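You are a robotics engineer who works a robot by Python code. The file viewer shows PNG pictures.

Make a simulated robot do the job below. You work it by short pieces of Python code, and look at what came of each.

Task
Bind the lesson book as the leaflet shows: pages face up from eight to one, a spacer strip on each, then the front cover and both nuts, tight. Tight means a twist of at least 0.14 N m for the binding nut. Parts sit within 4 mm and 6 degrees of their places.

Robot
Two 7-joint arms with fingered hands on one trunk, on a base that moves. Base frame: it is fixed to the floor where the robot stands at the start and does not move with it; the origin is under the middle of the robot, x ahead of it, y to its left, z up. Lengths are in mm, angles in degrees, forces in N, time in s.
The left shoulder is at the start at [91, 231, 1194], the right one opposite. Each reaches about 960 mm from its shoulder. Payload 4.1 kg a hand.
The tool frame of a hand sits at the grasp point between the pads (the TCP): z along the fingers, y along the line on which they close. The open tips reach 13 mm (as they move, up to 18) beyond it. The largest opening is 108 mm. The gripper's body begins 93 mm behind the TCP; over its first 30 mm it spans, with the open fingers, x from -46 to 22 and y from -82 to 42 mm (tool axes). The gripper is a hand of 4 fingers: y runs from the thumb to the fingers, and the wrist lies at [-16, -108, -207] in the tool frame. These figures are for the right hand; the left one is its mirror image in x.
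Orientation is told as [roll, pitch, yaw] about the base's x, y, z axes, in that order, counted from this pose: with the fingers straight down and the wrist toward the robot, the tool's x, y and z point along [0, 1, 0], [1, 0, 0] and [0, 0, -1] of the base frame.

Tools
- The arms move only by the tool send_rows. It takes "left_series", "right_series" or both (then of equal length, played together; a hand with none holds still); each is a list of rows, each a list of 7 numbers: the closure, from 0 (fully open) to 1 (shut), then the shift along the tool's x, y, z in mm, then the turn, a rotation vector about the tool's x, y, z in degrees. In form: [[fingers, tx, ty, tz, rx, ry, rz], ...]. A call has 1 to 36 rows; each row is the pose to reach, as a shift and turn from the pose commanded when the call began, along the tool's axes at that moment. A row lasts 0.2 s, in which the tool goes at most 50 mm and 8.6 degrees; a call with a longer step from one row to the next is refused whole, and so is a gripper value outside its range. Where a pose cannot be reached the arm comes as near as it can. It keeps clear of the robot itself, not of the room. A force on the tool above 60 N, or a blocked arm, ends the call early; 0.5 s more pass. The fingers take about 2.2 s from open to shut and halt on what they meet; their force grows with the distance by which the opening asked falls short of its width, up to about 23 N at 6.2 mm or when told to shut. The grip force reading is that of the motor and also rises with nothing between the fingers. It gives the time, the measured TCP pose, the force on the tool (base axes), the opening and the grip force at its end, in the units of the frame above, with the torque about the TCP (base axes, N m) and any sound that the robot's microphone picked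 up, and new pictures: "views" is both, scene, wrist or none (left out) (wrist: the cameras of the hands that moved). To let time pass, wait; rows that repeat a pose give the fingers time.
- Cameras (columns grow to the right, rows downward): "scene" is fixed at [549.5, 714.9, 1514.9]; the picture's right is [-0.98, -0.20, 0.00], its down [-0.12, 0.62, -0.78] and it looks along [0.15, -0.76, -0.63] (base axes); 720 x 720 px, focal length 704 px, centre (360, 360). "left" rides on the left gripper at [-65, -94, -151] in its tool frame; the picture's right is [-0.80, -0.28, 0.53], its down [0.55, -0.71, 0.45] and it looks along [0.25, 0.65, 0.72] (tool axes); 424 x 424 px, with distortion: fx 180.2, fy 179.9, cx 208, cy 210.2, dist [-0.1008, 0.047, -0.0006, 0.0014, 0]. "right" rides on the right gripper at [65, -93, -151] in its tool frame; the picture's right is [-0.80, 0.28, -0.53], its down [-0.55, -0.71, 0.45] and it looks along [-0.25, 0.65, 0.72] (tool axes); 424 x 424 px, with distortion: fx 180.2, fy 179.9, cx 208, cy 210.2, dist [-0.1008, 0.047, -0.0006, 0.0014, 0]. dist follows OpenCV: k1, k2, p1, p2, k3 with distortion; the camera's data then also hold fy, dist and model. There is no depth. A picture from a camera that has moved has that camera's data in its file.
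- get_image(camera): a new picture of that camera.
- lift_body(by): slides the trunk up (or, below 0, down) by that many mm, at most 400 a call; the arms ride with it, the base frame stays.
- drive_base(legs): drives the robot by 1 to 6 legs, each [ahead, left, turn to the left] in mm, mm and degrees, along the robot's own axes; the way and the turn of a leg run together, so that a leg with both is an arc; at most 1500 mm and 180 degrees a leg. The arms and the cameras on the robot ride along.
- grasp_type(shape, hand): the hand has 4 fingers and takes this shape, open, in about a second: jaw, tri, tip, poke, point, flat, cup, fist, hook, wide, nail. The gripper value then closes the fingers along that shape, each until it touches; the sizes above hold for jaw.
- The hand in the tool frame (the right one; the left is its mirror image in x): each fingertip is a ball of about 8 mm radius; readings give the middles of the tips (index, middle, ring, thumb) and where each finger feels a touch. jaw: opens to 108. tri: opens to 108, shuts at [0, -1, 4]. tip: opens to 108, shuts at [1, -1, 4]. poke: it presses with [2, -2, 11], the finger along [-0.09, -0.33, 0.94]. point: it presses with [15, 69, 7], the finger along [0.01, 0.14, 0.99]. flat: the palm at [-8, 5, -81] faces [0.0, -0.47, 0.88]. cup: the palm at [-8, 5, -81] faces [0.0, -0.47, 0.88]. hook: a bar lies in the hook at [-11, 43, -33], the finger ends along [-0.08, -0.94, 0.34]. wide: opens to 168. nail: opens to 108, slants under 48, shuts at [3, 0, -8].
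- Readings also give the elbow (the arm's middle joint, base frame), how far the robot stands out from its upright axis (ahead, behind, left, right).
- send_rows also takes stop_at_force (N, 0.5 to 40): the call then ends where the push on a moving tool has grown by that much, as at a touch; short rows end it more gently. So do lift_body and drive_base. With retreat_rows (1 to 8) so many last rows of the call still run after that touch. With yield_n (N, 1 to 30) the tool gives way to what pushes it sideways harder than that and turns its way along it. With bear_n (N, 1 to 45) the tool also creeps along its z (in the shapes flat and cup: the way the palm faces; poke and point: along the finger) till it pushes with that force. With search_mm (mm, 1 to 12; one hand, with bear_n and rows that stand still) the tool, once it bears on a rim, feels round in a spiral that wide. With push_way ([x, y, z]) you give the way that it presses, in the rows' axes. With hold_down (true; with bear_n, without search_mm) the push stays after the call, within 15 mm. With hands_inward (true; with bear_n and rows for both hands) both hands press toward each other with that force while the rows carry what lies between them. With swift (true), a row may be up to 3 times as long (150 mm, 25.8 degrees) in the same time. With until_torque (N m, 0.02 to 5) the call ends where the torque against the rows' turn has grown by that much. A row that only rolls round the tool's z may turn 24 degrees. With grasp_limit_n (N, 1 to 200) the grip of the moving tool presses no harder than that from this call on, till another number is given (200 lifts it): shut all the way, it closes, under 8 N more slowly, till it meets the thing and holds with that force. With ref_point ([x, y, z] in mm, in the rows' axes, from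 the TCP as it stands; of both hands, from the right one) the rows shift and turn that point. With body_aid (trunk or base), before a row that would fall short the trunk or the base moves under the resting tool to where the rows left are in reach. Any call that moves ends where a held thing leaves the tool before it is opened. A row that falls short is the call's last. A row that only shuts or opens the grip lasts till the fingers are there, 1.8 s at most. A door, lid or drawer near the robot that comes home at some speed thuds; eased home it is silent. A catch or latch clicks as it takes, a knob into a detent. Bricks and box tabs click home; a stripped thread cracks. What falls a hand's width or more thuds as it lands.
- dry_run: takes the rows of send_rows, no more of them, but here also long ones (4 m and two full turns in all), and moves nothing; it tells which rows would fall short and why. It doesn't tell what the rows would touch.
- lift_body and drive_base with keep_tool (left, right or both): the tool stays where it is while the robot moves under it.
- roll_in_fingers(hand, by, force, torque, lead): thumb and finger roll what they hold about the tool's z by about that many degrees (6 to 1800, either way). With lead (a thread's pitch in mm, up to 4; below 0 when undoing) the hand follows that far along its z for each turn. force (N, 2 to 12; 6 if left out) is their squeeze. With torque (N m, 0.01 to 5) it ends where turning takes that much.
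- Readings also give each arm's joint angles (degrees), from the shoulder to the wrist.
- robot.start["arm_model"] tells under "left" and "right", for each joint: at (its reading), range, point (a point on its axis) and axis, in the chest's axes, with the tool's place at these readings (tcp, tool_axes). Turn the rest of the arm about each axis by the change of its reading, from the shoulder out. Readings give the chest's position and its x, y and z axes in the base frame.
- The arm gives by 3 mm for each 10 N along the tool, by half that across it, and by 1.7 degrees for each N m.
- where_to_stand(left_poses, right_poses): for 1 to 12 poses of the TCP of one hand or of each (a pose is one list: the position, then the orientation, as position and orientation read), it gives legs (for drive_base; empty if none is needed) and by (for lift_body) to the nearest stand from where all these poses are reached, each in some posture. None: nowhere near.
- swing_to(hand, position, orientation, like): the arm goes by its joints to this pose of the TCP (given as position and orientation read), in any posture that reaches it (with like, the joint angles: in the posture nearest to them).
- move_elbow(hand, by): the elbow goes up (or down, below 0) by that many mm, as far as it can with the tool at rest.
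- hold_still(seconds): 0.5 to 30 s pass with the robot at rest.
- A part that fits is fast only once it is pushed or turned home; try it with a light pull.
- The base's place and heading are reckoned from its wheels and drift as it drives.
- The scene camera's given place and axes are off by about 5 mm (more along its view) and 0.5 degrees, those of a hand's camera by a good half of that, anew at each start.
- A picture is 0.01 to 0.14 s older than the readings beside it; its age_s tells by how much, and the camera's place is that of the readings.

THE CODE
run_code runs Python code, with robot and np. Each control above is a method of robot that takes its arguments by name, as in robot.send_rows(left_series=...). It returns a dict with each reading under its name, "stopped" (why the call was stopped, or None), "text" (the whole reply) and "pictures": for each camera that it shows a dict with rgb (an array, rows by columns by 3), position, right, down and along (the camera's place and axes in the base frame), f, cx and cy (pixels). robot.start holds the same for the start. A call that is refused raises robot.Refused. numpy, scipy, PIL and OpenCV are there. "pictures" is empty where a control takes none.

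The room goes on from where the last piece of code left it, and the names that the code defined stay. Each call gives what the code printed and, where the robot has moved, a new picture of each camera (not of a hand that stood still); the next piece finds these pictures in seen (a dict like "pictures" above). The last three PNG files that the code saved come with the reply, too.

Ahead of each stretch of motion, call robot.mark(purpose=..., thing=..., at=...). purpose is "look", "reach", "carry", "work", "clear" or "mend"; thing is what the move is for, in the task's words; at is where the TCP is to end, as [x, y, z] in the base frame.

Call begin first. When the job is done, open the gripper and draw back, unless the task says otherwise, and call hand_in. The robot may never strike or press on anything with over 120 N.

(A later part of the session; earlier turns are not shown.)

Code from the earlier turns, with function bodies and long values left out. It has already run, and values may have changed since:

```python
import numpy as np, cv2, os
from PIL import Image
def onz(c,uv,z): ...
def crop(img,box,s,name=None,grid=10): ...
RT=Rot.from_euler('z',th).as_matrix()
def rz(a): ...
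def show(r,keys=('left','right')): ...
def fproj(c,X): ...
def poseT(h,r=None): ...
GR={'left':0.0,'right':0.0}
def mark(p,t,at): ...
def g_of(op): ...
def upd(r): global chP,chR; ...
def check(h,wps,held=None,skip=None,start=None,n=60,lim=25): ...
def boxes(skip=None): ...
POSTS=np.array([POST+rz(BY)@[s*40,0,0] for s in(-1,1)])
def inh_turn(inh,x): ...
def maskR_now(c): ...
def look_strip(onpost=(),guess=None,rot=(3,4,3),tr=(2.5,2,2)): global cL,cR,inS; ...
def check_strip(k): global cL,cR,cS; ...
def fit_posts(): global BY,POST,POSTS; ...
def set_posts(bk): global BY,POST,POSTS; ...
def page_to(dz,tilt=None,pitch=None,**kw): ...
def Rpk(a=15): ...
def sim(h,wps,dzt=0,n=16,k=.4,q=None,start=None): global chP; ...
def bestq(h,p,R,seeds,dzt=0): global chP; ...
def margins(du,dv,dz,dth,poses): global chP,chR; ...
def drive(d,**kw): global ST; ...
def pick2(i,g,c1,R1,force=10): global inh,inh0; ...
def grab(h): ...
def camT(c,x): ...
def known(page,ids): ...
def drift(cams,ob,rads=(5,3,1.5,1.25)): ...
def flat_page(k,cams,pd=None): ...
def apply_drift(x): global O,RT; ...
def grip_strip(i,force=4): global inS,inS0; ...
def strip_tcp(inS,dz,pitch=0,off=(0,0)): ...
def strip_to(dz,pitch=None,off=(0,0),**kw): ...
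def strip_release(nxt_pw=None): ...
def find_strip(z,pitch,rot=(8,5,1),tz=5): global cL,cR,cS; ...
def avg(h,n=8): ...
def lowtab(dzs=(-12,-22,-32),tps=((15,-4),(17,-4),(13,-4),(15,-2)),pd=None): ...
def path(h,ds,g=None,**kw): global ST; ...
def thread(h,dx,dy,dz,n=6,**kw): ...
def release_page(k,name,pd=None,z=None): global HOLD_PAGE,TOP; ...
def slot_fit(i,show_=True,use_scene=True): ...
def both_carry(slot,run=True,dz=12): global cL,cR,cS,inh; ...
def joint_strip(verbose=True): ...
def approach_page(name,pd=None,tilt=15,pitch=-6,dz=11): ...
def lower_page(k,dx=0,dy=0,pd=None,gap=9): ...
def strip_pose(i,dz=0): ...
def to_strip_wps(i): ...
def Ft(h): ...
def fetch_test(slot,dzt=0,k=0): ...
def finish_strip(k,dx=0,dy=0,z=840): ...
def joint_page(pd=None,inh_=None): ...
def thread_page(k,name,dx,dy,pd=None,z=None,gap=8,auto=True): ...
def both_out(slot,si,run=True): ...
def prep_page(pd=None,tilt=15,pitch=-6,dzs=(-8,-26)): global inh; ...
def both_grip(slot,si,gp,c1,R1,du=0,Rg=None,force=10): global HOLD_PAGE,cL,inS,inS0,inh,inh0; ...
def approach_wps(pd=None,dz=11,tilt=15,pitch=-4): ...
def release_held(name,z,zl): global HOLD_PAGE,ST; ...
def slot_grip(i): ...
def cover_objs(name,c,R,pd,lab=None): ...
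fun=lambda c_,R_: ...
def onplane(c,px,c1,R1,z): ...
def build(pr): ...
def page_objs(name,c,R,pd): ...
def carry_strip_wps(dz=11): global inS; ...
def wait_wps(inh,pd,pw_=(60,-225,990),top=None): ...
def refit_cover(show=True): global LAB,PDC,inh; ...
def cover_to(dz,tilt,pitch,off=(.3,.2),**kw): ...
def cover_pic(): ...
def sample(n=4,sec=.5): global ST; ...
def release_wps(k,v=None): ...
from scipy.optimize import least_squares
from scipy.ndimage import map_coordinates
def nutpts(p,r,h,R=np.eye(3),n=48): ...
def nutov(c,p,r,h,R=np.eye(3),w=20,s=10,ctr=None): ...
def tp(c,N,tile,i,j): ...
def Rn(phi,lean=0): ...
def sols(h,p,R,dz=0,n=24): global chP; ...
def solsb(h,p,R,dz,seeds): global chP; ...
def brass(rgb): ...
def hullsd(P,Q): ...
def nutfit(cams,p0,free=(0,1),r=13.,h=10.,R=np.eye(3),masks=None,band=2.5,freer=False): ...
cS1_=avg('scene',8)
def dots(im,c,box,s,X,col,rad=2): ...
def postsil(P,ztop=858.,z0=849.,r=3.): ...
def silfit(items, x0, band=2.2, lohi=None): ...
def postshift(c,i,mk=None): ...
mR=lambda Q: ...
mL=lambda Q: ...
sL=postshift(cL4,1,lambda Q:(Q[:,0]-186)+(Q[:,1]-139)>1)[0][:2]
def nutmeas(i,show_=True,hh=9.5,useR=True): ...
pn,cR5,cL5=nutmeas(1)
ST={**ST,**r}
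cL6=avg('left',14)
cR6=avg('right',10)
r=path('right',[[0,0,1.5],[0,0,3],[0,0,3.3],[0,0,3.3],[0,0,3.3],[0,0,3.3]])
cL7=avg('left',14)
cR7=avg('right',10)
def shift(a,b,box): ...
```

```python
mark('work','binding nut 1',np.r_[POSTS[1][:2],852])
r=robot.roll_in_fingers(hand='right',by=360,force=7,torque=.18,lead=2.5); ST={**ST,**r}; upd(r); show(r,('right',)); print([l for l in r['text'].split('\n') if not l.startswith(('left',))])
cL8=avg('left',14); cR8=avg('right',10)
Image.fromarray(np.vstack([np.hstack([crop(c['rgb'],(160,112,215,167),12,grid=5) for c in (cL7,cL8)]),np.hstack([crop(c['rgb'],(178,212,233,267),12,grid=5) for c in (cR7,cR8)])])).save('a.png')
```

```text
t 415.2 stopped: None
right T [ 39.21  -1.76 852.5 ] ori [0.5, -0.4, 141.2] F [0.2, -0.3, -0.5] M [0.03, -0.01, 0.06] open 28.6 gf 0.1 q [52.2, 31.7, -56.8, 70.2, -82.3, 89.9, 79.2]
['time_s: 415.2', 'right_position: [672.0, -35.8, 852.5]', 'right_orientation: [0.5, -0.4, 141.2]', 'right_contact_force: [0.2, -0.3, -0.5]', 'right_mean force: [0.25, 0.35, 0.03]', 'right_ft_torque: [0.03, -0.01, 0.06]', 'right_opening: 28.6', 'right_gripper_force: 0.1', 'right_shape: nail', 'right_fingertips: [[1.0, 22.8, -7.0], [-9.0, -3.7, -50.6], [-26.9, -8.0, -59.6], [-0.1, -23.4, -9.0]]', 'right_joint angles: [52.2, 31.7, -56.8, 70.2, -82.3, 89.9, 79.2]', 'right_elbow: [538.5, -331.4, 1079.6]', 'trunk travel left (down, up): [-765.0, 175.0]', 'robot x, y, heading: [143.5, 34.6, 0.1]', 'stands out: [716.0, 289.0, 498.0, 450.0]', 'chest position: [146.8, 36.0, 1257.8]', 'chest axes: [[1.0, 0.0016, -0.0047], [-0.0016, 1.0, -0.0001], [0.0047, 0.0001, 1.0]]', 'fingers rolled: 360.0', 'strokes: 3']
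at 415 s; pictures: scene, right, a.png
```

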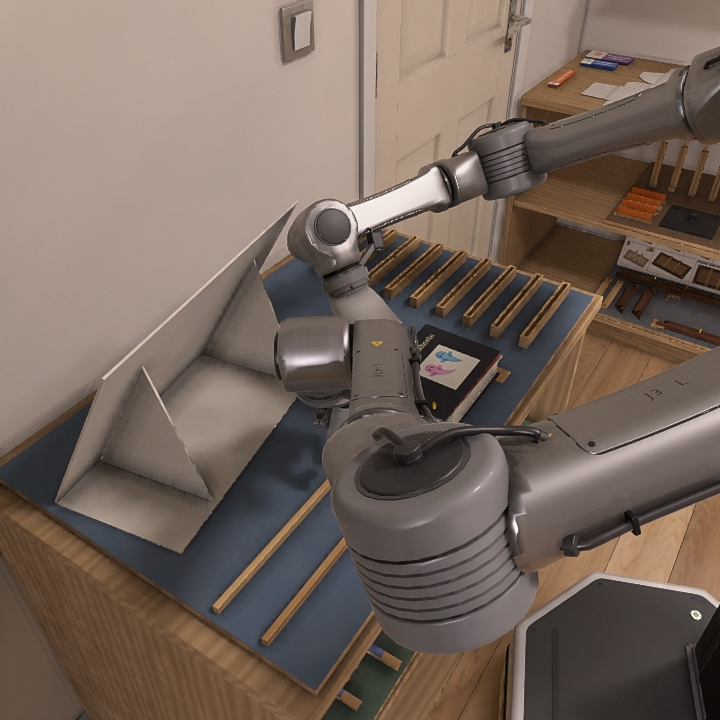

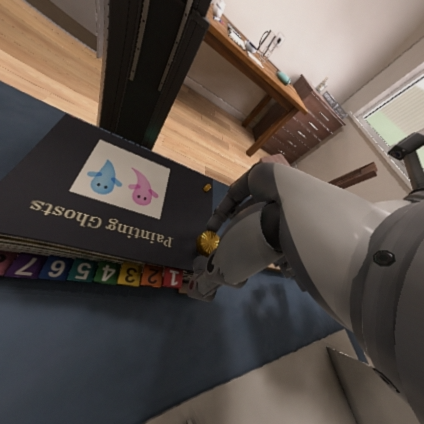

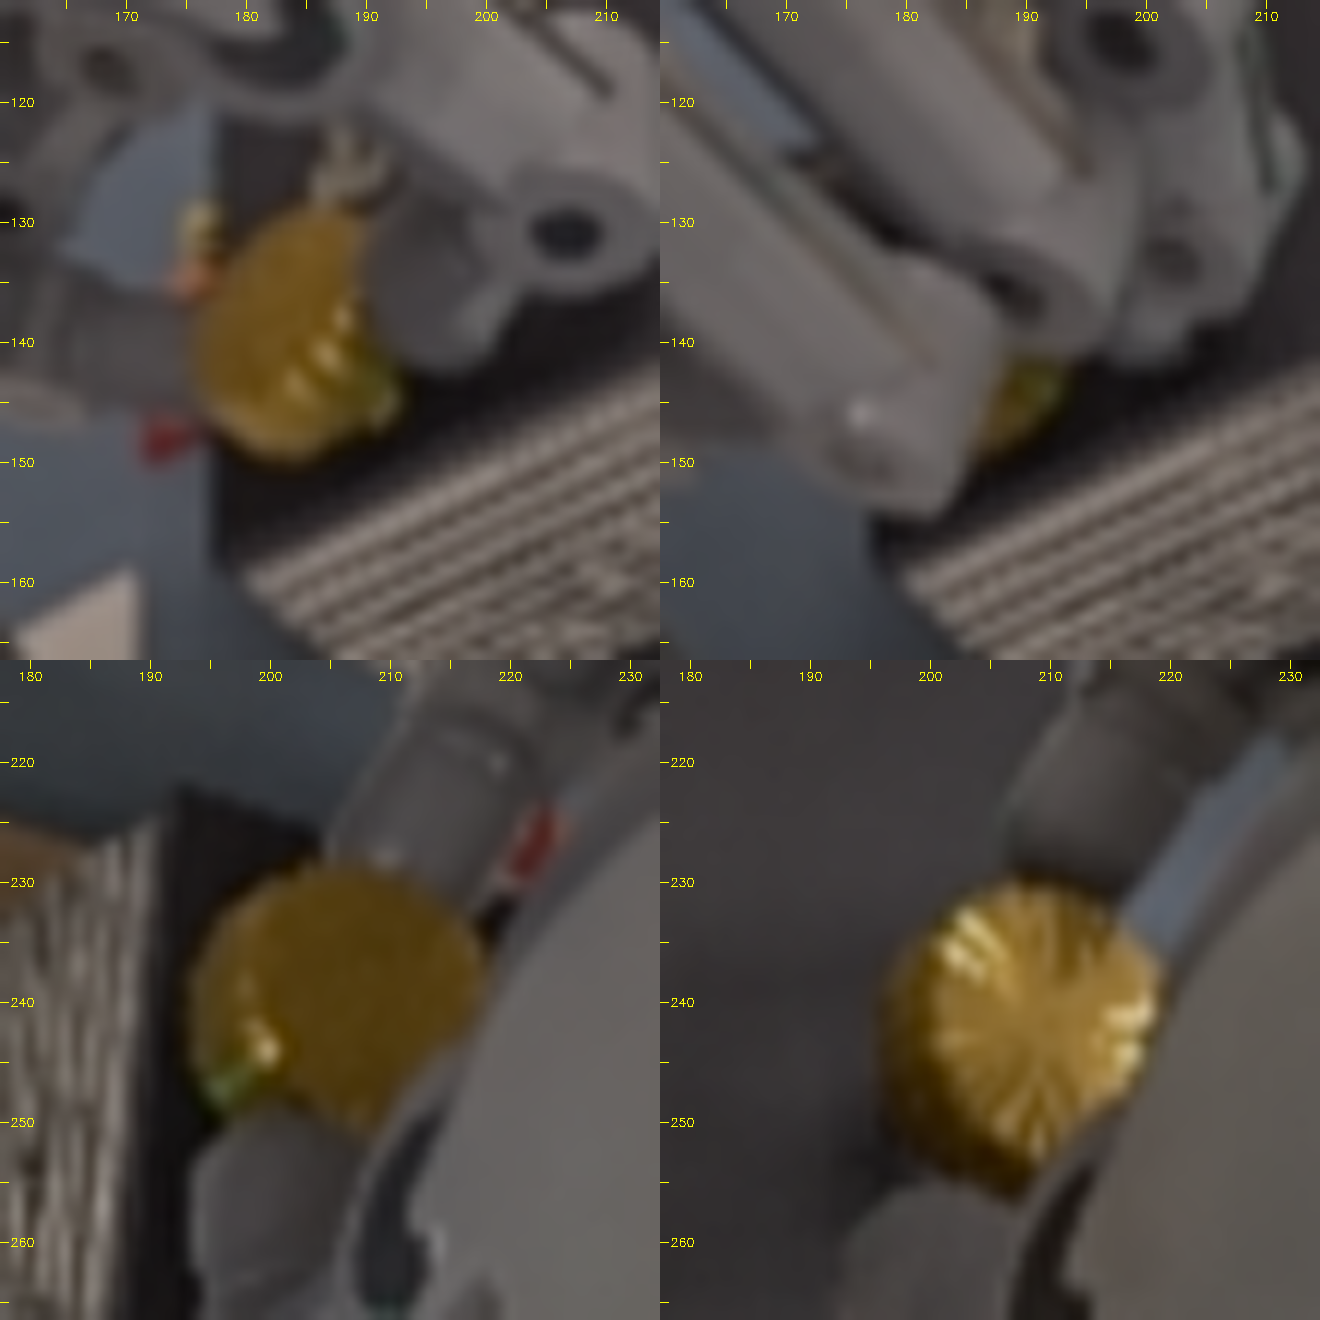

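```python
cS8=avg('scene',10)
Image.fromarray(np.hstack([crop(c['rgb'],(20,170,400,600),2.4,grid=20) for c in (cS1_,cS8)])).save('a.png')
Image.fromarray(np.hstack([cv2.resize(c['rgb'],None,fx=2.1,fy=2.1,interpolation=cv2.INTER_CUBIC) for c in (cL8,cR8)])).save('b.png')
for nm,px in (('old backleft',(55,502)),('old frontleft',(166,571)),('new backleft',(56,502)),('new frontleft',(182,552))): print(nm,onz(cS8,np.array(px,float),805))
print(ST['left_contact_force'],ST['left_position'],poseT('left')[0])
```

```text
old backleft [297.31 380.8  805.  ]
old frontleft [104.03 375.56 805.  ]
new backleft [296.24 380.09 805.  ]
new frontleft [107.27 346.05 805.  ]
[1.0, 0.1, 1.1] [709.4, 99.0, 847.1] [ 24.35 137.34 847.1 ]
at 415 s; pictures: a.png, b.png
```

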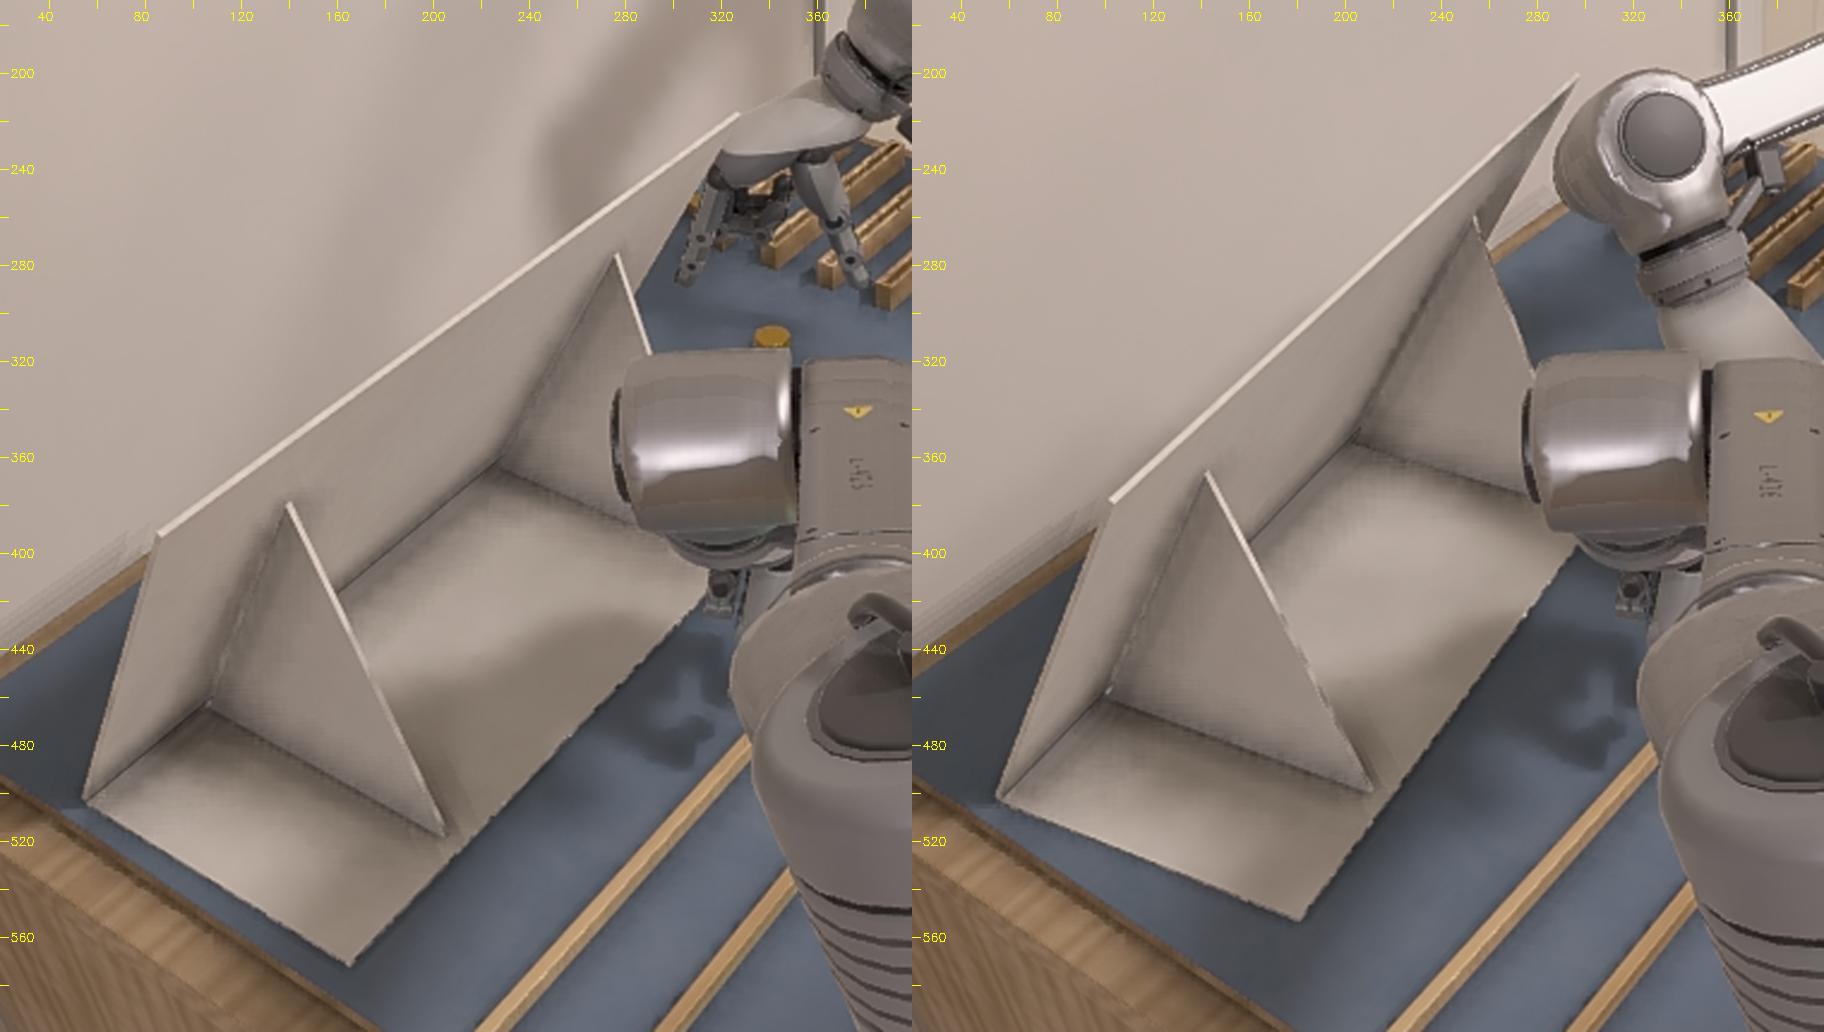

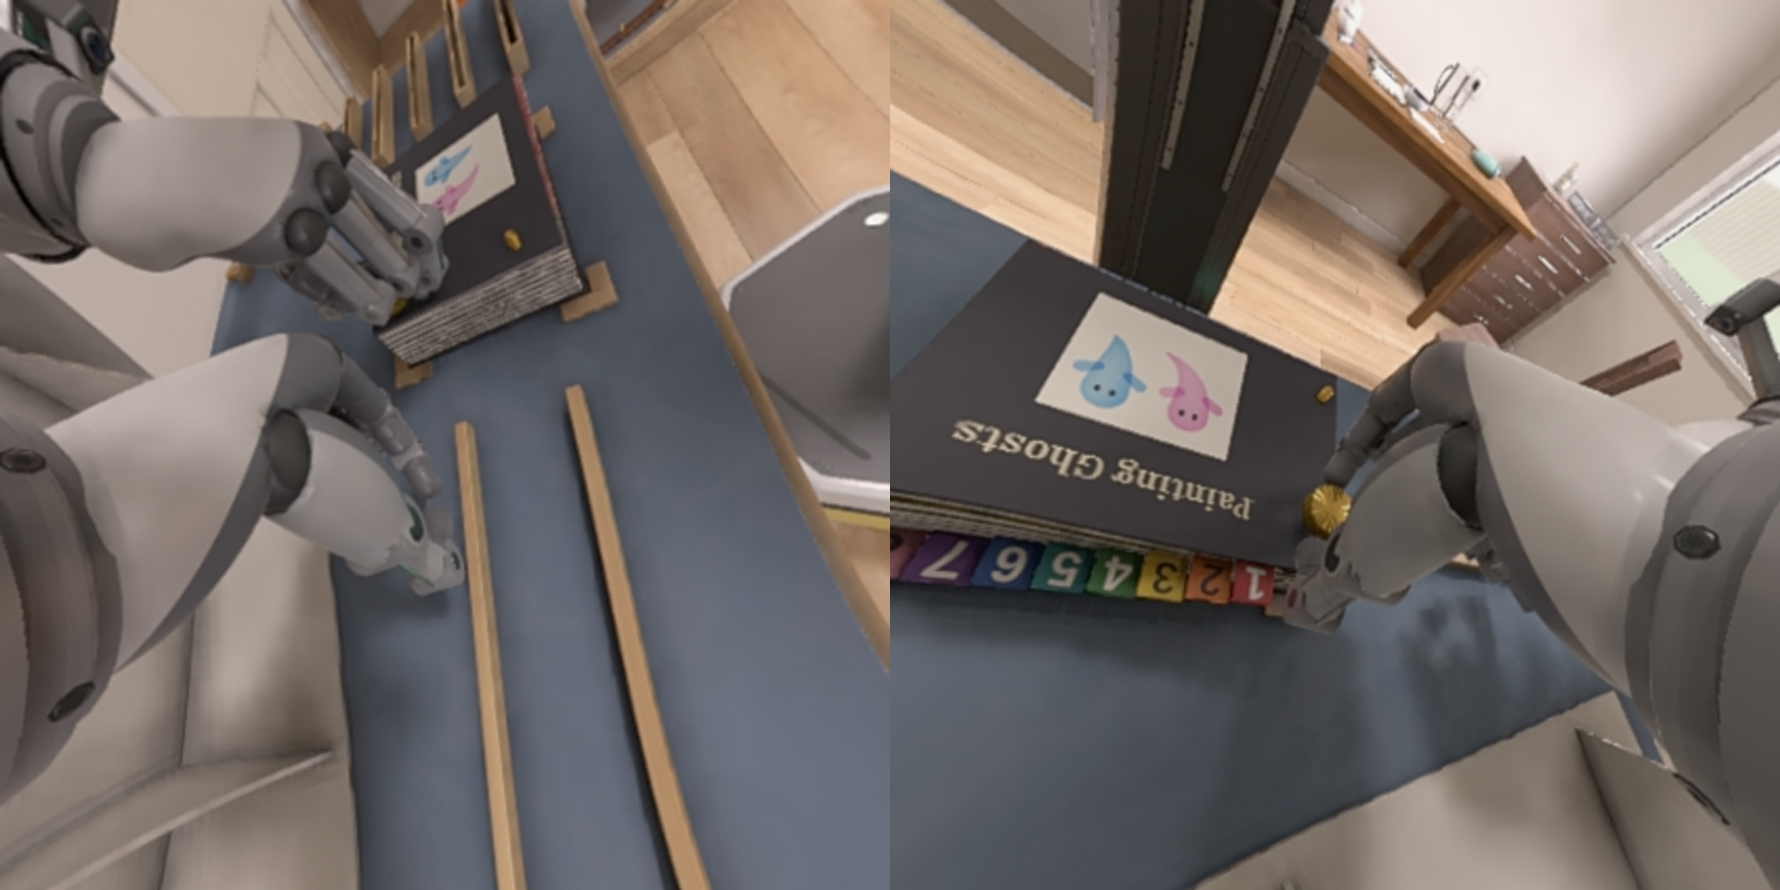

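```python
sR=postshift(cR8,0); print('near post shift',sR); sR=sR[0][:2]
mk=lambda Q:(Q[:,0]<209)&(Q[:,1]<254)|(Q[:,1]<235)
for hh in (9,10,11):
    x,e=silfit([(cR8,lambda x:fproj(cR8,np.vstack(nutpts(np.r_[POSTS[1][:2],x[0]]+x[1]*np.array([.62,-.78,0]),12+x[2],hh)))+sR,mk)],[855,0,0]); print(hh,x,e)
ims=[]
for c,sft,z in ((cR8,sR,x[0]),(cL8,sL,856.5),(cL7,sL,856.5)):
    pn=np.r_[POSTS[1][:2],z]; xx,yy=np.round(fproj(c,pn[None])[0]).astype(int); box=np.array([xx-20,yy-20,xx+20,yy+20]); im=crop(c['rgb'],box,15,grid=5); b2=box-np.r_[sft,0,0]
    lo,hi=nutpts(pn,12,10,n=24); dots(im,c,b2,15,lo,(255,0,0)); dots(im,c,b2,15,hi,(0,255,0)); ims.append(im)
Image.fromarray(np.hstack(ims)).save('a.png')
# the stand in its new place
PIV=np.array([297,380.5,0]); SROT=[8.7]
_boxes2=boxes if 'boxes_old' not in globals() else boxes_old
boxes_old=_boxes2
def boxes(skip=None):
    B=boxes_old(skip); Q=rz(SROT[0])
    for k in ('board','fin'):
        c_,R_,h_=B[k]; B[k]=(PIV+Q@(c_-PIV),Q@R_,h_)
    return B
print(boxes()['board'])
p,R=poseT('right')
w=[(np.r_[POSTS[1][:2],852],Rn(a),1.) for a in range(-60,101,20)]
sim('right',w,n=9); check('right',w,lim=40)
```

```text
near post shift (array([-0.35,  0.5 ,  1.59]), 0.092)
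9 [881.91  20.33  -1.33] 0.181
10 [860.58   3.42   0.83] 0.18
11 [854.08  -1.48   1.32] 0.188
(array([270.52, 163.5 , 934.  ]), array([[ 0.86, -0.18, -0.49],
       [ 0.16,  0.98, -0.09],
       [ 0.49,  0.  ,  0.87]]), array([  4., 212., 155.]))
[ 38.   0. 852.] [ 50.  35. -57.  74. -81.  81.  90.] 0.0 34 {}
[ 38.   0. 852.] [ 46.  39. -55.  82. -85.  69. 109.] 0.0 46 {}
[ 38.   0. 852.] [ 44.  43. -55.  90. -93.  58. 131.] 0.0 41 {}
[ 38.   0. 852.] [  41.   45.  -53.   98. -108.   53.  160.] 0.0 12 {}
[ 38.   0. 852.] [  24.   30.  -27.  106. -135.   73.  172.] 3.9 0 {}
[ 38.   0. 852.] [  13.    8.   -9.  114. -162.   87.  172.] 0.0 0 {}
[ 38.   0. 852.] [   7.   -3.   -7.  121. -164.   90.  172.] 125.1 0 {}
[ 38.   0. 852.] [  -0.  -15.   -6.  131. -164.   90.  172.] 261.8 0 {}
[ 38.   0. 852.] [ -13.  -23.   -9.  139. -164.   84.  172.] 356.9 0 {}
clear: {('hand', 'table'): (35.1, np.float64(0.07), 1), ('hand', 'board'): (22.3, np.float64(0.0), 19), ('hand', 'fin'): (23.5, np.float64(0.0), 19), ('hand', 'stack'): (-11.0, np.float64(0.07), 1), ('hand', 'postF'): (-5.6, np.float64(0.0), 1)}
at 415 s; pictures: a.png
```

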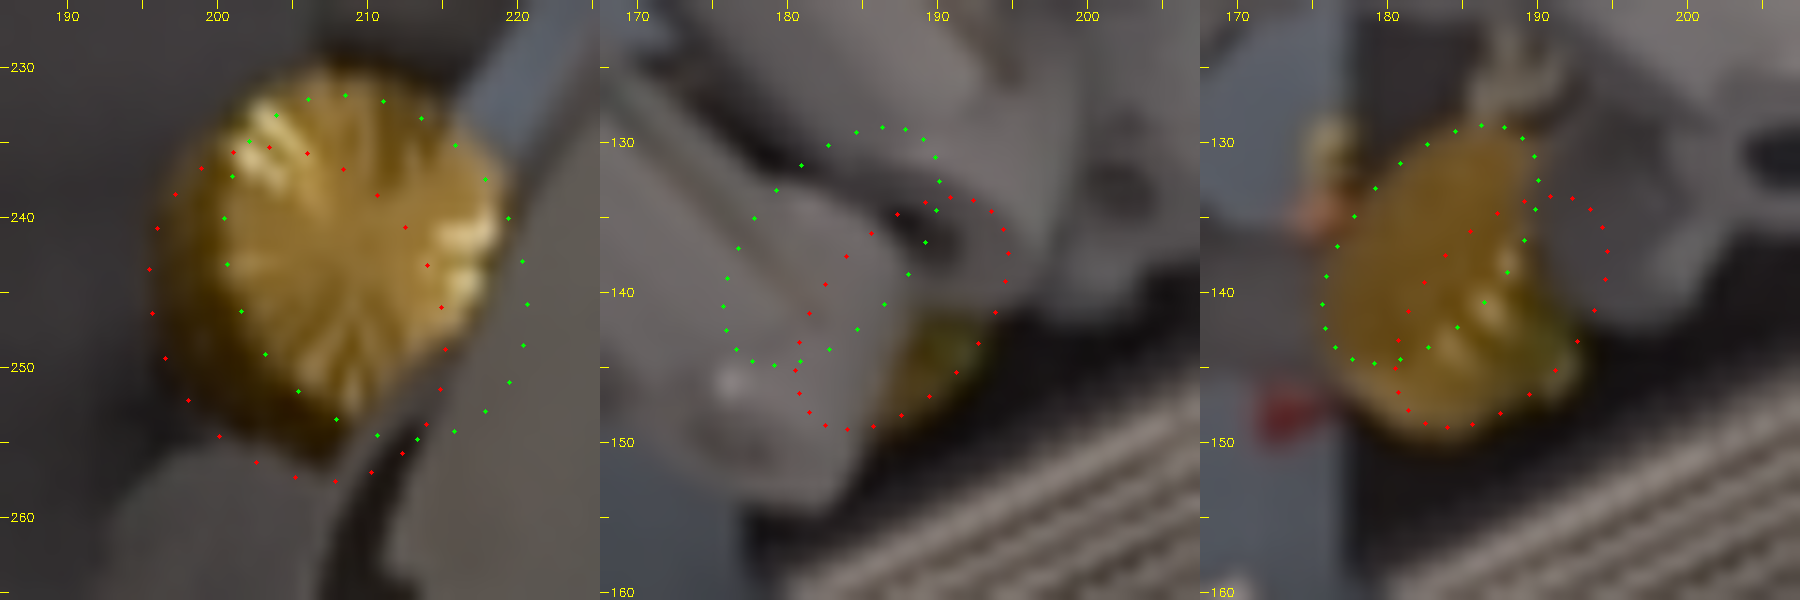

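```python
for a in (80,100,120,150):
    d=robot.dry_run(right_series=[[GR['right'],0,0,0,0,0,float(b)] for b in np.arange(10,a+1,10)]); print(a,d['text'][:420],'\n')
p,R=poseT('right'); print(np.degrees(np.arctan2(R[0,1],R[1,1])))
for phi in (-60,0,60,107):
    print(phi); sols('right',np.r_[POSTS[1][:2],852],Rn(phi),0,n=10)
```

```text
80 every row is in reach
right fingertips at the last pose, as now bent (base frame): [[683.0, -15.0, 861.0], [679.0, -43.0, 905.0], [693.0, -55.0, 914.0], [661.0, -56.0, 863.0]] 

100 every row is in reach
right fingertips at the last pose, as now bent (base frame): [[689.0, -19.0, 861.0], [676.0, -45.0, 905.0], [685.0, -61.0, 914.0], [654.0, -51.0, 863.0]] 

120 every row is in reach
right fingertips at the last pose, as now bent (base frame): [[693.0, -26.0, 861.0], [672.0, -45.0, 905.0], [675.0, -63.0, 914.0], [650.0, -44.0, 863.0]] 

150 every row is in reach
right fingertips at the last pose, as now bent (base frame): [[695.0, -38.0, 861.0], [667.0, -43.0, 905.0], [661.0, -61.0, 914.0], [649.0, -32.0, 863.0]] 

-72.80765336252645
-60
    49 [ 63.  41. -82.  76. -62.  66.  84.]
    41 [ 55.  40. -63.  99. 100. -74. -69.]
    3 [ 106.   19. -144.   81. -159.  -45. -135.]
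0
    26 [ 37.  44. -56. 118.  53. -58.   3.]
    11 [  86.   48. -120.   98.  -74.    6.  161.]
    10 [  47.   48.  -62.   98. -105.   46.  162.]
    3 [ 108.   27. -144.  116.  143.   24.  -31.]
60
    24 [ 14.  11. -40. 118.  -4. -91.  37.]
    22 [ 39.  39. -72. 122.  12. -84.  79.]
    18 [  76.   43.  -95.  114. -146.   67.  -83.]
107
    35 [  92.   25. -111.  101. -121.   80.  -36.]
    7 [ 10. -16. -28. 101. -44. -99.  57.]
    2 [  52.   30.  -81.  117.   26. -113.  130.]
at 415 s; pictures: scene
```

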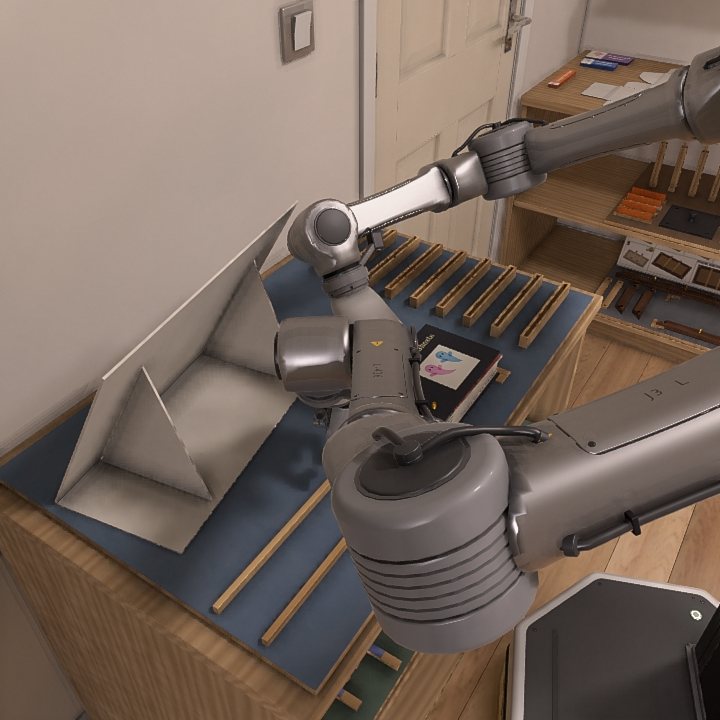

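```python
mark('work','binding nut 1',np.r_[POSTS[1][:2],852])
r=robot.send_rows(right_series=[[GR_open,-1.8,-2.0,0,0,0,0] for GR_open in (g_of(28),)]+[[1.,-1.8,-2.0,0,0,0,0]],grasp_limit_n=10); ST={**ST,**r}; GR['right']=1.; show(r,('right',)); print(r.get('right_touch'),r['right_fingertips'])
def nutaxis(r):
    t=np.array(r['right_fingertips']); m=(t[0]+t[3])/2; return [float(m[0]),float(m[1]),0.]
def ramp(A,step=15):
    n=int(np.ceil(abs(A)/step))+2; v=np.minimum(np.minimum(np.arange(1,n+1),np.arange(n,0,-1))/2.2,1); return np.cumsum(v)/v.sum()*A
cR9=avg('right',8)
ang=ramp(130,13); print(ang.round())
r=robot.send_rows(right_series=[[1.,0,0,float(a/360*1.5),0,0,float(a)] for a in ang],until_torque=.12,ref_point=nutaxis(r)); ST={**ST,**r}; upd(r); show(r,('right',)); print(r.get('right_touch'),r['right_fingertips'],r["right joints allow a turn about the tool's z of"],r['right_elbow'],Ft('right'))
cL9=avg('left',14); cR10=avg('right',10)
Image.fromarray(np.vstack([np.hstack([crop(c['rgb'],(160,112,215,167),12,grid=5) for c in (cL5,cL9)]),np.hstack([crop(c['rgb'],(178,212,233,267),12,grid=5) for c in (cR9,cR10)])])).save('a.png')
```

```text
t 416.7 stopped: None
right T [ 40.96  -0.2  852.9 ] ori [0.5, -0.4, 141.3] F [-2.3, 1.6, -0.5] M [0.0, -0.01, 0.03] open 18.5 gf 9.7 q [52.4, 31.4, -56.8, 69.4, -82.3, 90.0, 78.8]
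[[1.2, 13.3, -6.2], None, None, [0.7, -11.2, -8.4]] [[2.2, 18.9, -6.9], [-9.2, -3.8, -58.2], [-27.3, -8.3, -66.5], [1.0, -16.8, -8.5]]
[  6.  17.  29.  41.  53.  65.  77.  89. 101. 113. 124. 130.]
t 421.0 stopped: None
right T [ 41.51  -3.21 853.3 ] ori [-0.1, 0.4, 11.2] F [-1.3, 2.1, 0.2] M [-0.04, -0.03, 0.03] open 19.6 gf 9.7 q [79.7, 43.0, -119.8, 122.8, 14.5, -63.7, 120.2]
[[1.3, 13.6, -7.0], None, None, [1.0, -12.2, -9.1]] [[2.5, 18.4, -7.5], [-7.9, -2.3, -64.2], [-26.9, -3.9, -71.2], [1.0, -18.1, -9.1]] [80.0, -360.0] [579.2, -356.3, 1251.6] [-1.98  1.47  0.2 ]
at 421 s; pictures: scene, right, a.png
```

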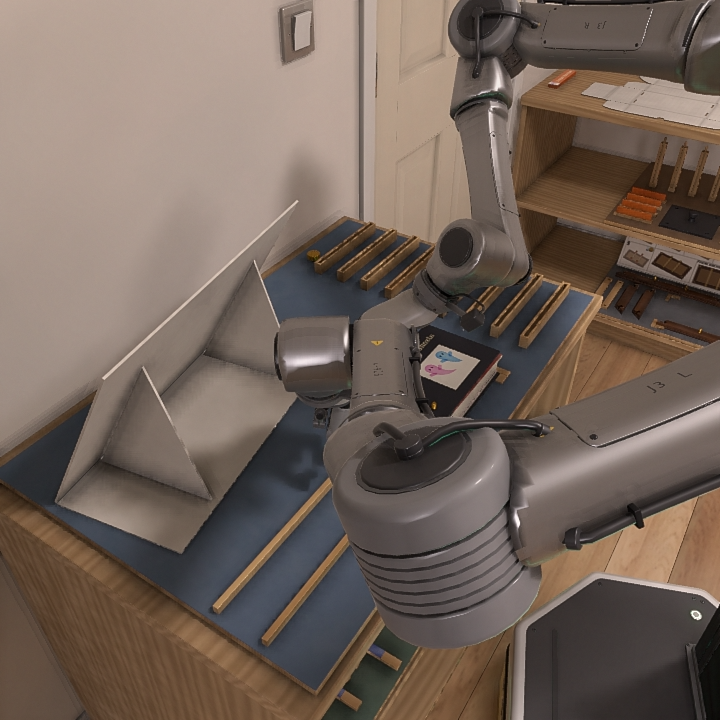

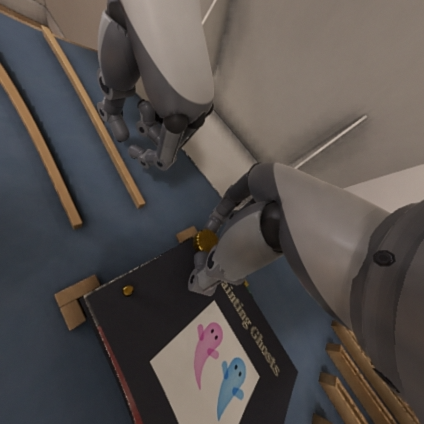

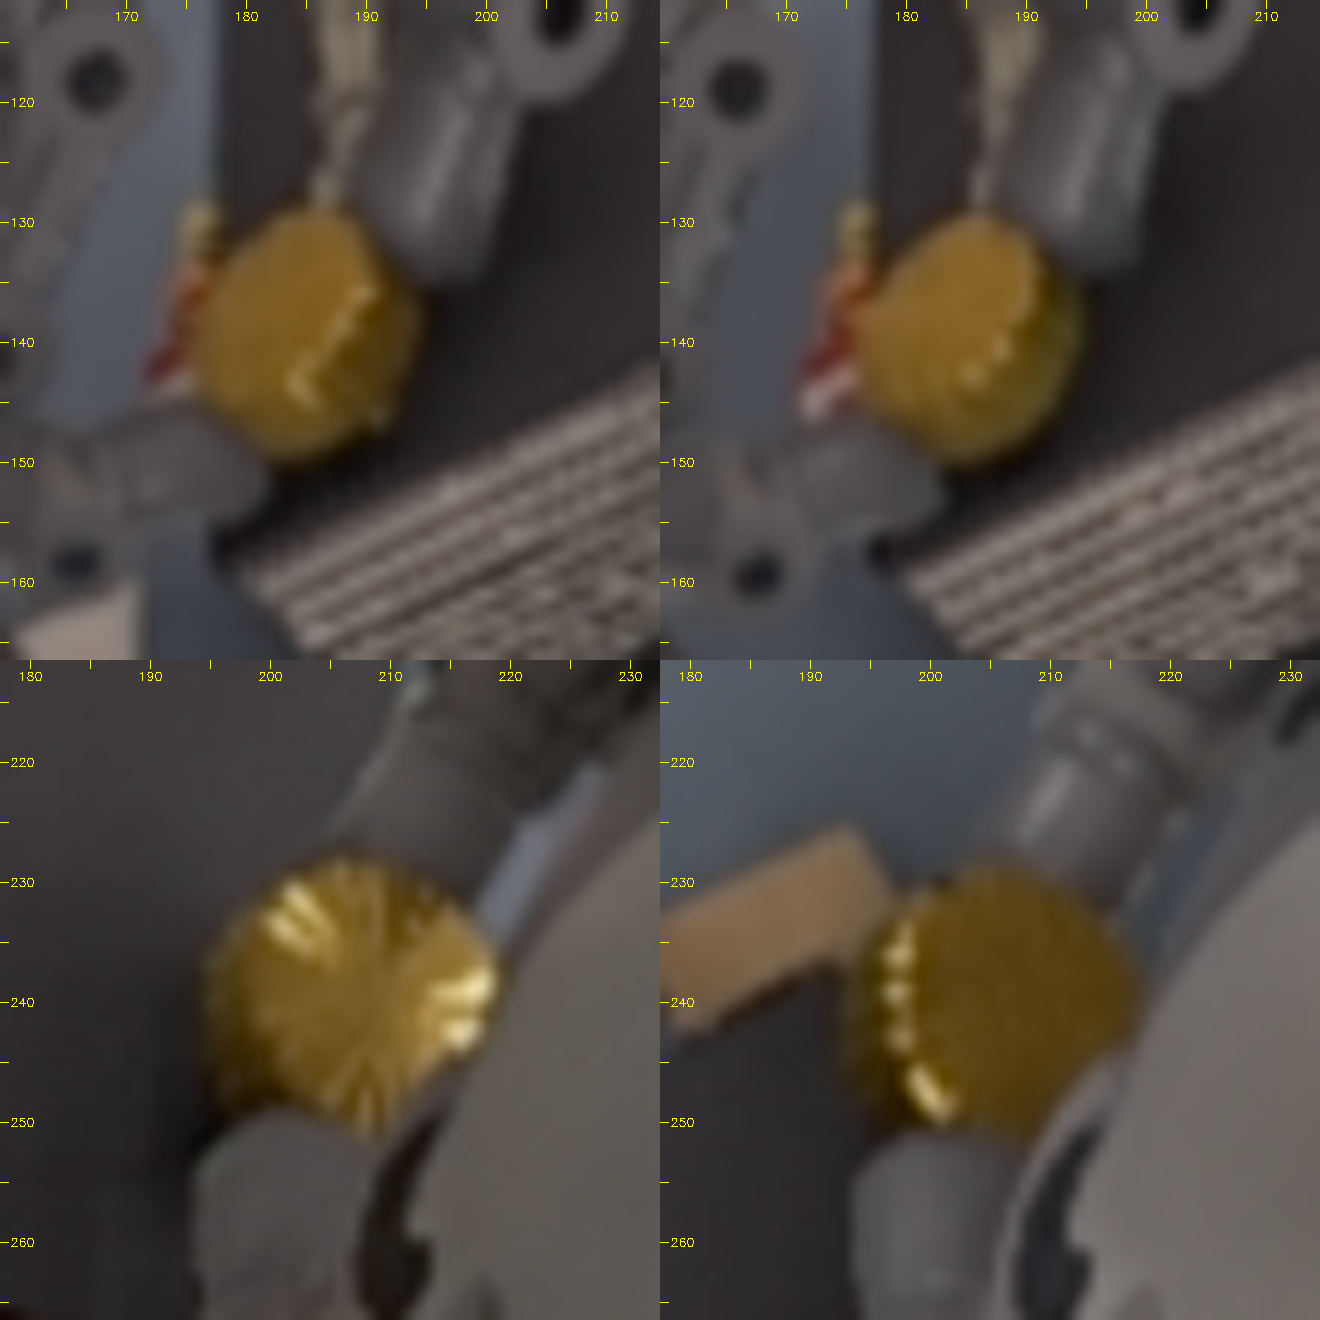

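```python
def phiR():
    R=poseT('right')[1]; return float(np.degrees(np.arctan2(R[0,1],R[1,1])))
AX=[1.4,.8,0.]
def turn(A,d=(0,0,0),step=15,close=False,lim=10,tq=.12,**kw):
    global ST
    p,R=poseT('right'); dt=R.T@np.array(d,float); ang=ramp(A,step)
    rows=([[1.,0,0,0,0,0,0]] if close else [])+[[1.]+[float(v) for v in dt*min(1,2*a/A)]+[0,0,float(a)] for a in ang]
    r=robot.send_rows(right_series=rows,until_torque=tq,ref_point=AX,grasp_limit_n=lim,**kw); ST={**ST,**r}; GR['right']=1.; upd(r)
    p,R=poseT('right'); print('turn t',r['time_s'],r['stopped'],'phi %.0f'%phiR(),'axis',(p+R@AX).round(1),'F',Ft('right').round(1),'M',r['right_ft_torque'],'open',r['right_opening'],'q',np.round(r['right_joint angles']),r.get('right_touch'),[l for l in r['text'].split('\n') if 'sound' in l or 'heard' in l]); return r
def back(A,d=(0,0,0),op=31):
    global ST
    p,R=poseT('right'); dt=R.T@np.array(d,float); g=float(g_of(op)); ang=ramp(A,22)
    rows=[[g,0,0,0,0,0,0]]+[[g]+[float(v) for v in dt*a/A]+[0,0,float(-a)] for a in ang]
    r=robot.send_rows(right_series=rows,ref_point=AX); ST={**ST,**r}; GR['right']=g; upd(r)
    p,R=poseT('right'); print('back t',r['time_s'],r['stopped'],'phi %.0f'%phiR(),'axis',(p+R@AX).round(1),'open',r['right_opening'],'q',np.round(r['right_joint angles']),r.get('right_touch')); return r
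r=turn(100-phiR(),d=(-1.6,1.2,-.2))
if not r['stopped']:
    r=back(140)
    cR11=avg('right',8); cS11=avg('scene',3)
    Image.fromarray(crop(cR11['rgb'],(178,212,233,267),12,grid=5)).save('a.png')
```

```text
turn t 423.2 None phi 100 axis [ 39.   -0.8 851.9] F [ 3.1 -1.3  0.5] M [0.04, -0.02, 0.02] open 19.6 q [  76.   33. -108.  121.   39.  -94.  148.] [[2.6, 12.5, -6.9], None, None, [1.7, -11.6, -9.3]] []
back t 426.6 None phi -40 axis [ 38.   -0.5 852.8] open 31.4 q [  88.   42. -128.   92.   -9.   28.   67.] None
at 427 s; pictures: scene, right, a.png
```

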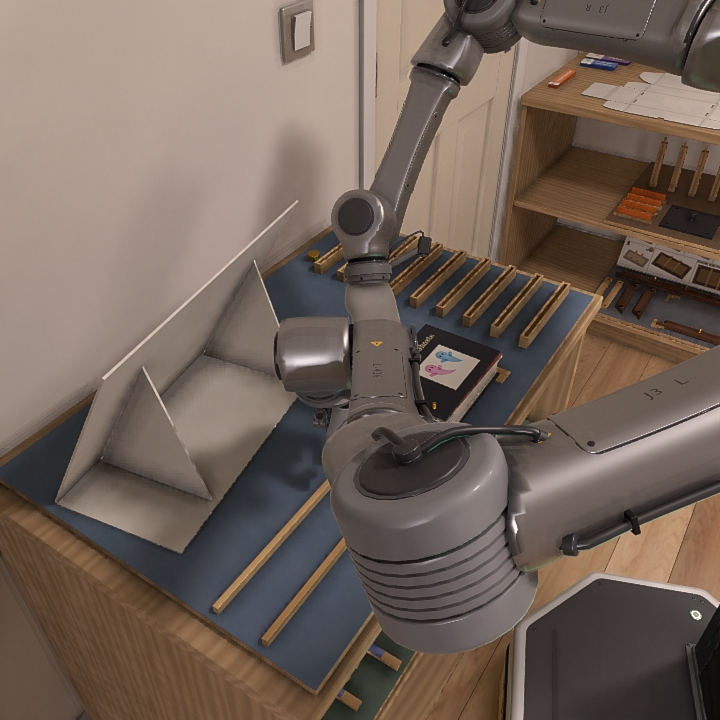

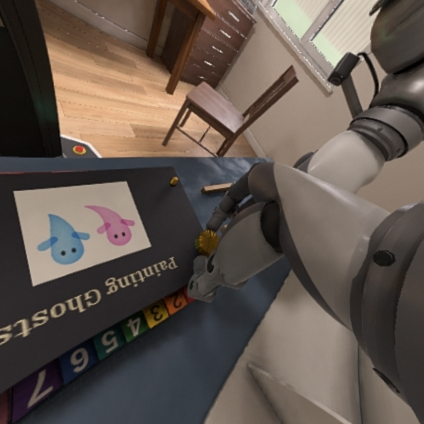

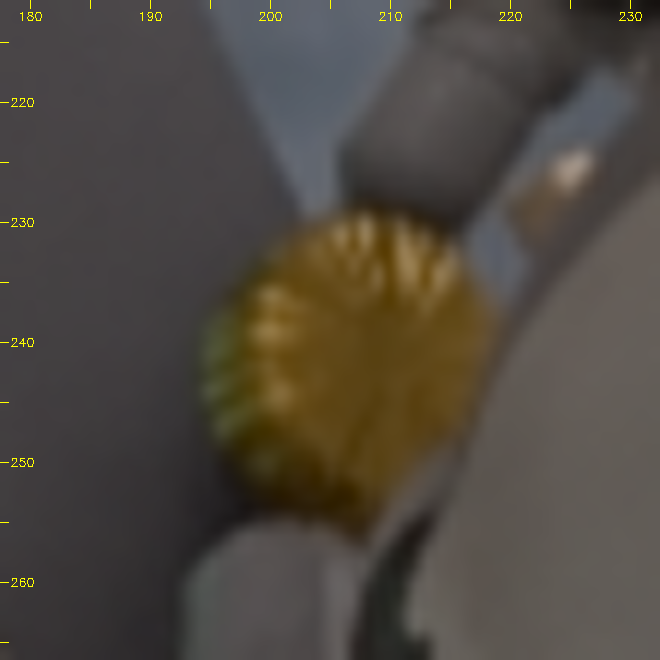

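```python
AXT=np.array([39.6,-1.2])
def err(z=None):
    p,R=poseT('right'); a=p+R@AX; return np.r_[.7*(AXT-a[:2]),0 if z is None else np.clip(z-a[2],-1,1)]
def turn(A,d=(0,0,0),step=15,close=False,lim=10,tq=.12,dz=0,**kw):
    global ST
    p,R=poseT('right'); dt=R.T@np.array(d,float); ang=ramp(A,step)
    rows=([[1.]+[float(v) for v in dt]+[0,0,0]]*2 if close else [])+[[1.]+[float(v) for v in dt*(1 if close else min(1,2*a/A))+[0,0,dz*a/A]]+[0,0,float(a)] for a in ang]
    r=robot.send_rows(right_series=rows,until_torque=tq,ref_point=AX,grasp_limit_n=lim,**kw); ST={**ST,**r}; GR['right']=1.; upd(r)
    p,R=poseT('right'); print('turn t',r['time_s'],r['stopped'],'phi %.0f'%phiR(),'axis',(p+R@AX).round(1),'F',Ft('right').round(1),'M',r['right_ft_torque'],'open',r['right_opening'],'q',np.round(r['right_joint angles']),r.get('right_touch'),[l for l in r['text'].split('\n') if 'sound' in l or 'heard' in l]); return r
LV=[]
r=turn(140,d=err(),close=True,dz=.5); LV.append(avg('left',12))
if not r['stopped']:
    r=back(140,d=err()); r=turn(140,close=True,dz=.5); LV.append(avg('left',12))
Image.fromarray(np.hstack([crop(c['rgb'],(165,117,210,162),13,grid=5) for c in [cL7]+LV])).save('a.png')
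```

```text
turn t 429.9 None phi 100 axis [ 39.4  -1.3 852.6] F [ 1.1 -1.4 -0.2] M [-0.01, -0.04, -0.01] open 21.3 q [  76.   34. -107.  122.   40.  -94.  147.] [[2.2, 13.2, -7.6], None, None, [0.5, -12.3, -9.2]] []
back t 433.1 None phi -40 axis [ 39.3  -1.4 852.7] open 31.2 q [  89.   42. -128.   92.  -10.   28.   68.] None
turn t 437.1 None phi 100 axis [ 39.8  -0.  852. ] F [ 1.  -1.   0.5] M [0.03, -0.01, 0.05] open 20.6 q [  76.   33. -107.  122.   40.  -95.  147.] [[1.6, 12.4, -7.9], None, None, [2.1, -11.3, -9.7]] []
at 437 s; pictures: scene, right, a.png
```

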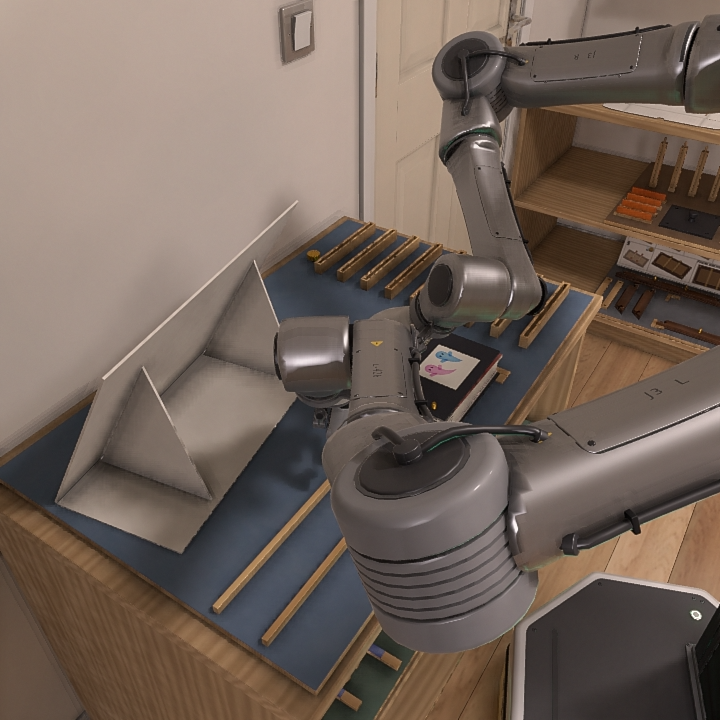

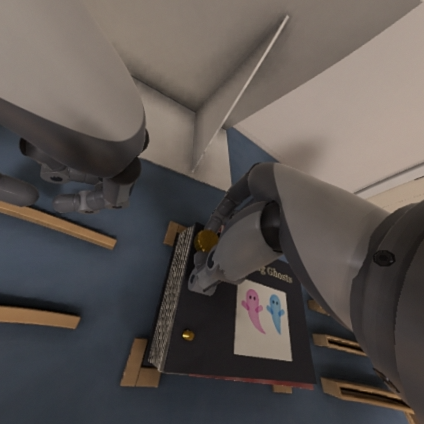

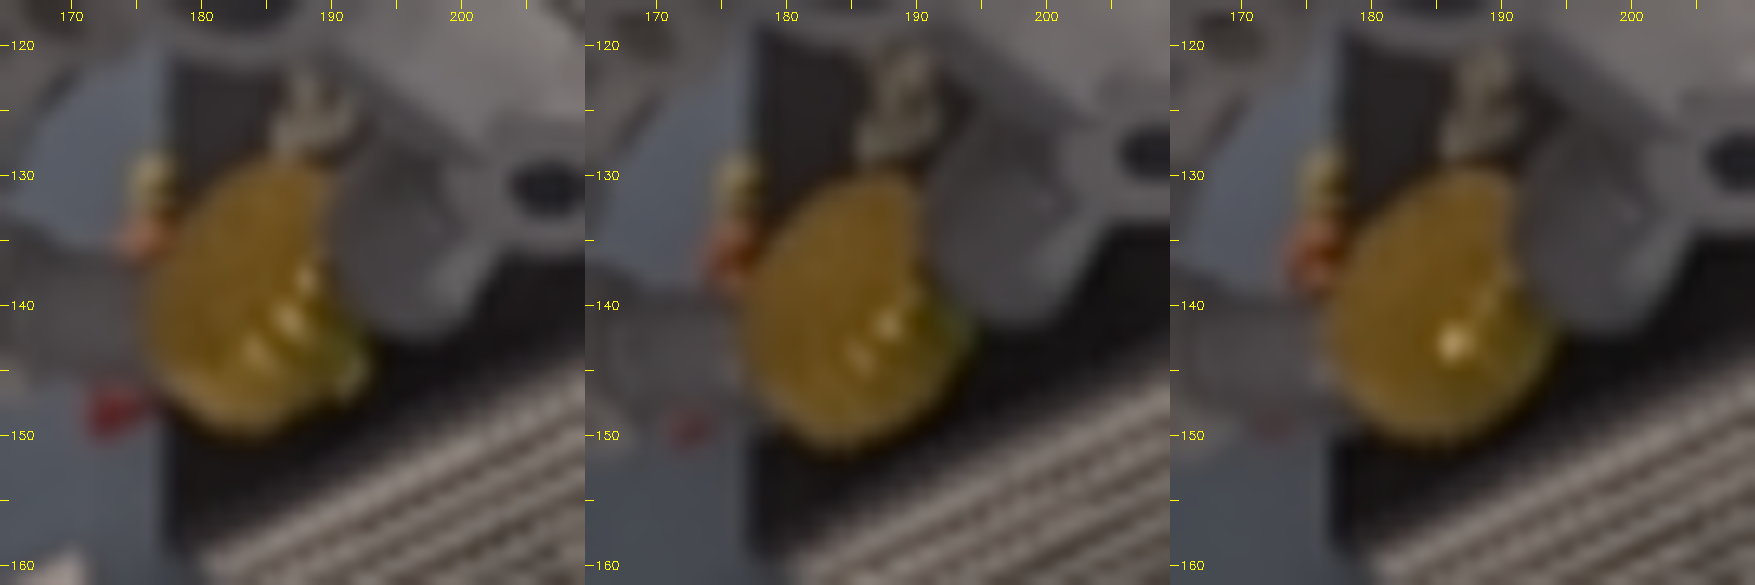

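```python
AXT=np.array([40.,-1.2]); zt=851.8
for k in range(4):
    r=back(140,d=err(zt))
    if r['stopped'] or r.get('right_touch'): break
    r=turn(140,close=True,dz=.4 if zt>850.8 else 0); zt=max(850.5,zt-.45); LV.append(avg('left',12))
    if r['stopped'] or np.abs(Ft('right')).max()>4.5 or abs(r['right_ft_torque'][2])>.1: break
Image.fromarray(np.hstack([crop(c['rgb'],(168,120,208,160),11,grid=5) for c in LV[-4:]])).save('a.png')
```

```text
back t 440.2 None phi -40 axis [ 39.    0.2 851.8] open 31.2 q [  87.   42. -128.   91.  -10.   28.   67.] None
turn t 444.1 None phi 100 axis [ 40.6  -1.4 852.6] F [-1.6 -0.6  0.9] M [-0.02, -0.06, 0.03] open 20.8 q [  73.   34. -106.  120.   38.  -95.  145.] [[2.1, 13.0, -7.9], None, None, [0.5, -12.0, -9.2]] []
back t 447.4 None phi -40 axis [ 40.4  -1.1 850.6] open 30.6 q [  89.   42. -129.   92.   -8.   27.   66.] None
turn t 451.2 None phi 100 axis [ 39.3  -1.6 850.1] F [ 0.7 -2.5 -0.1] M [0.0, 0.02, 0.03] open 21.4 q [  74.   34. -105.  121.   39.  -96.  146.] [[3.3, 12.4, -8.5], None, None, [2.0, -12.4, -8.8]] []
back t 454.6 None phi -40 axis [ 38.5  -0.6 850.7] open 31.1 q [  88.   42. -129.   92.   -8.   27.   65.] None
turn t 458.5 None phi 100 axis [ 38.3  -1.2 850.3] F [-0.4  1.9  0.1] M [0.0, 0.01, 0.03] open 21.8 q [  73.   34. -105.  121.   38.  -96.  145.] [[1.5, 13.8, -8.2], None, None, [1.5, -12.0, -8.5]] []
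back t 461.8 None phi -40 axis [ 41.   -0.8 851.2] open 31.3 q [  89.   42. -130.   93.   -7.   27.   65.] None
turn t 465.7 None phi 100 axis [ 41.4  -1.5 851.9] F [-5.5 -2.6  0.8] M [0.02, -0.01, 0.02] open 21.5 q [  74.   34. -105.  121.   38.  -96.  145.] [[2.2, 11.9, -7.6], None, None, [0.7, -13.6, -9.3]] []
at 466 s; pictures: scene, a.png
```

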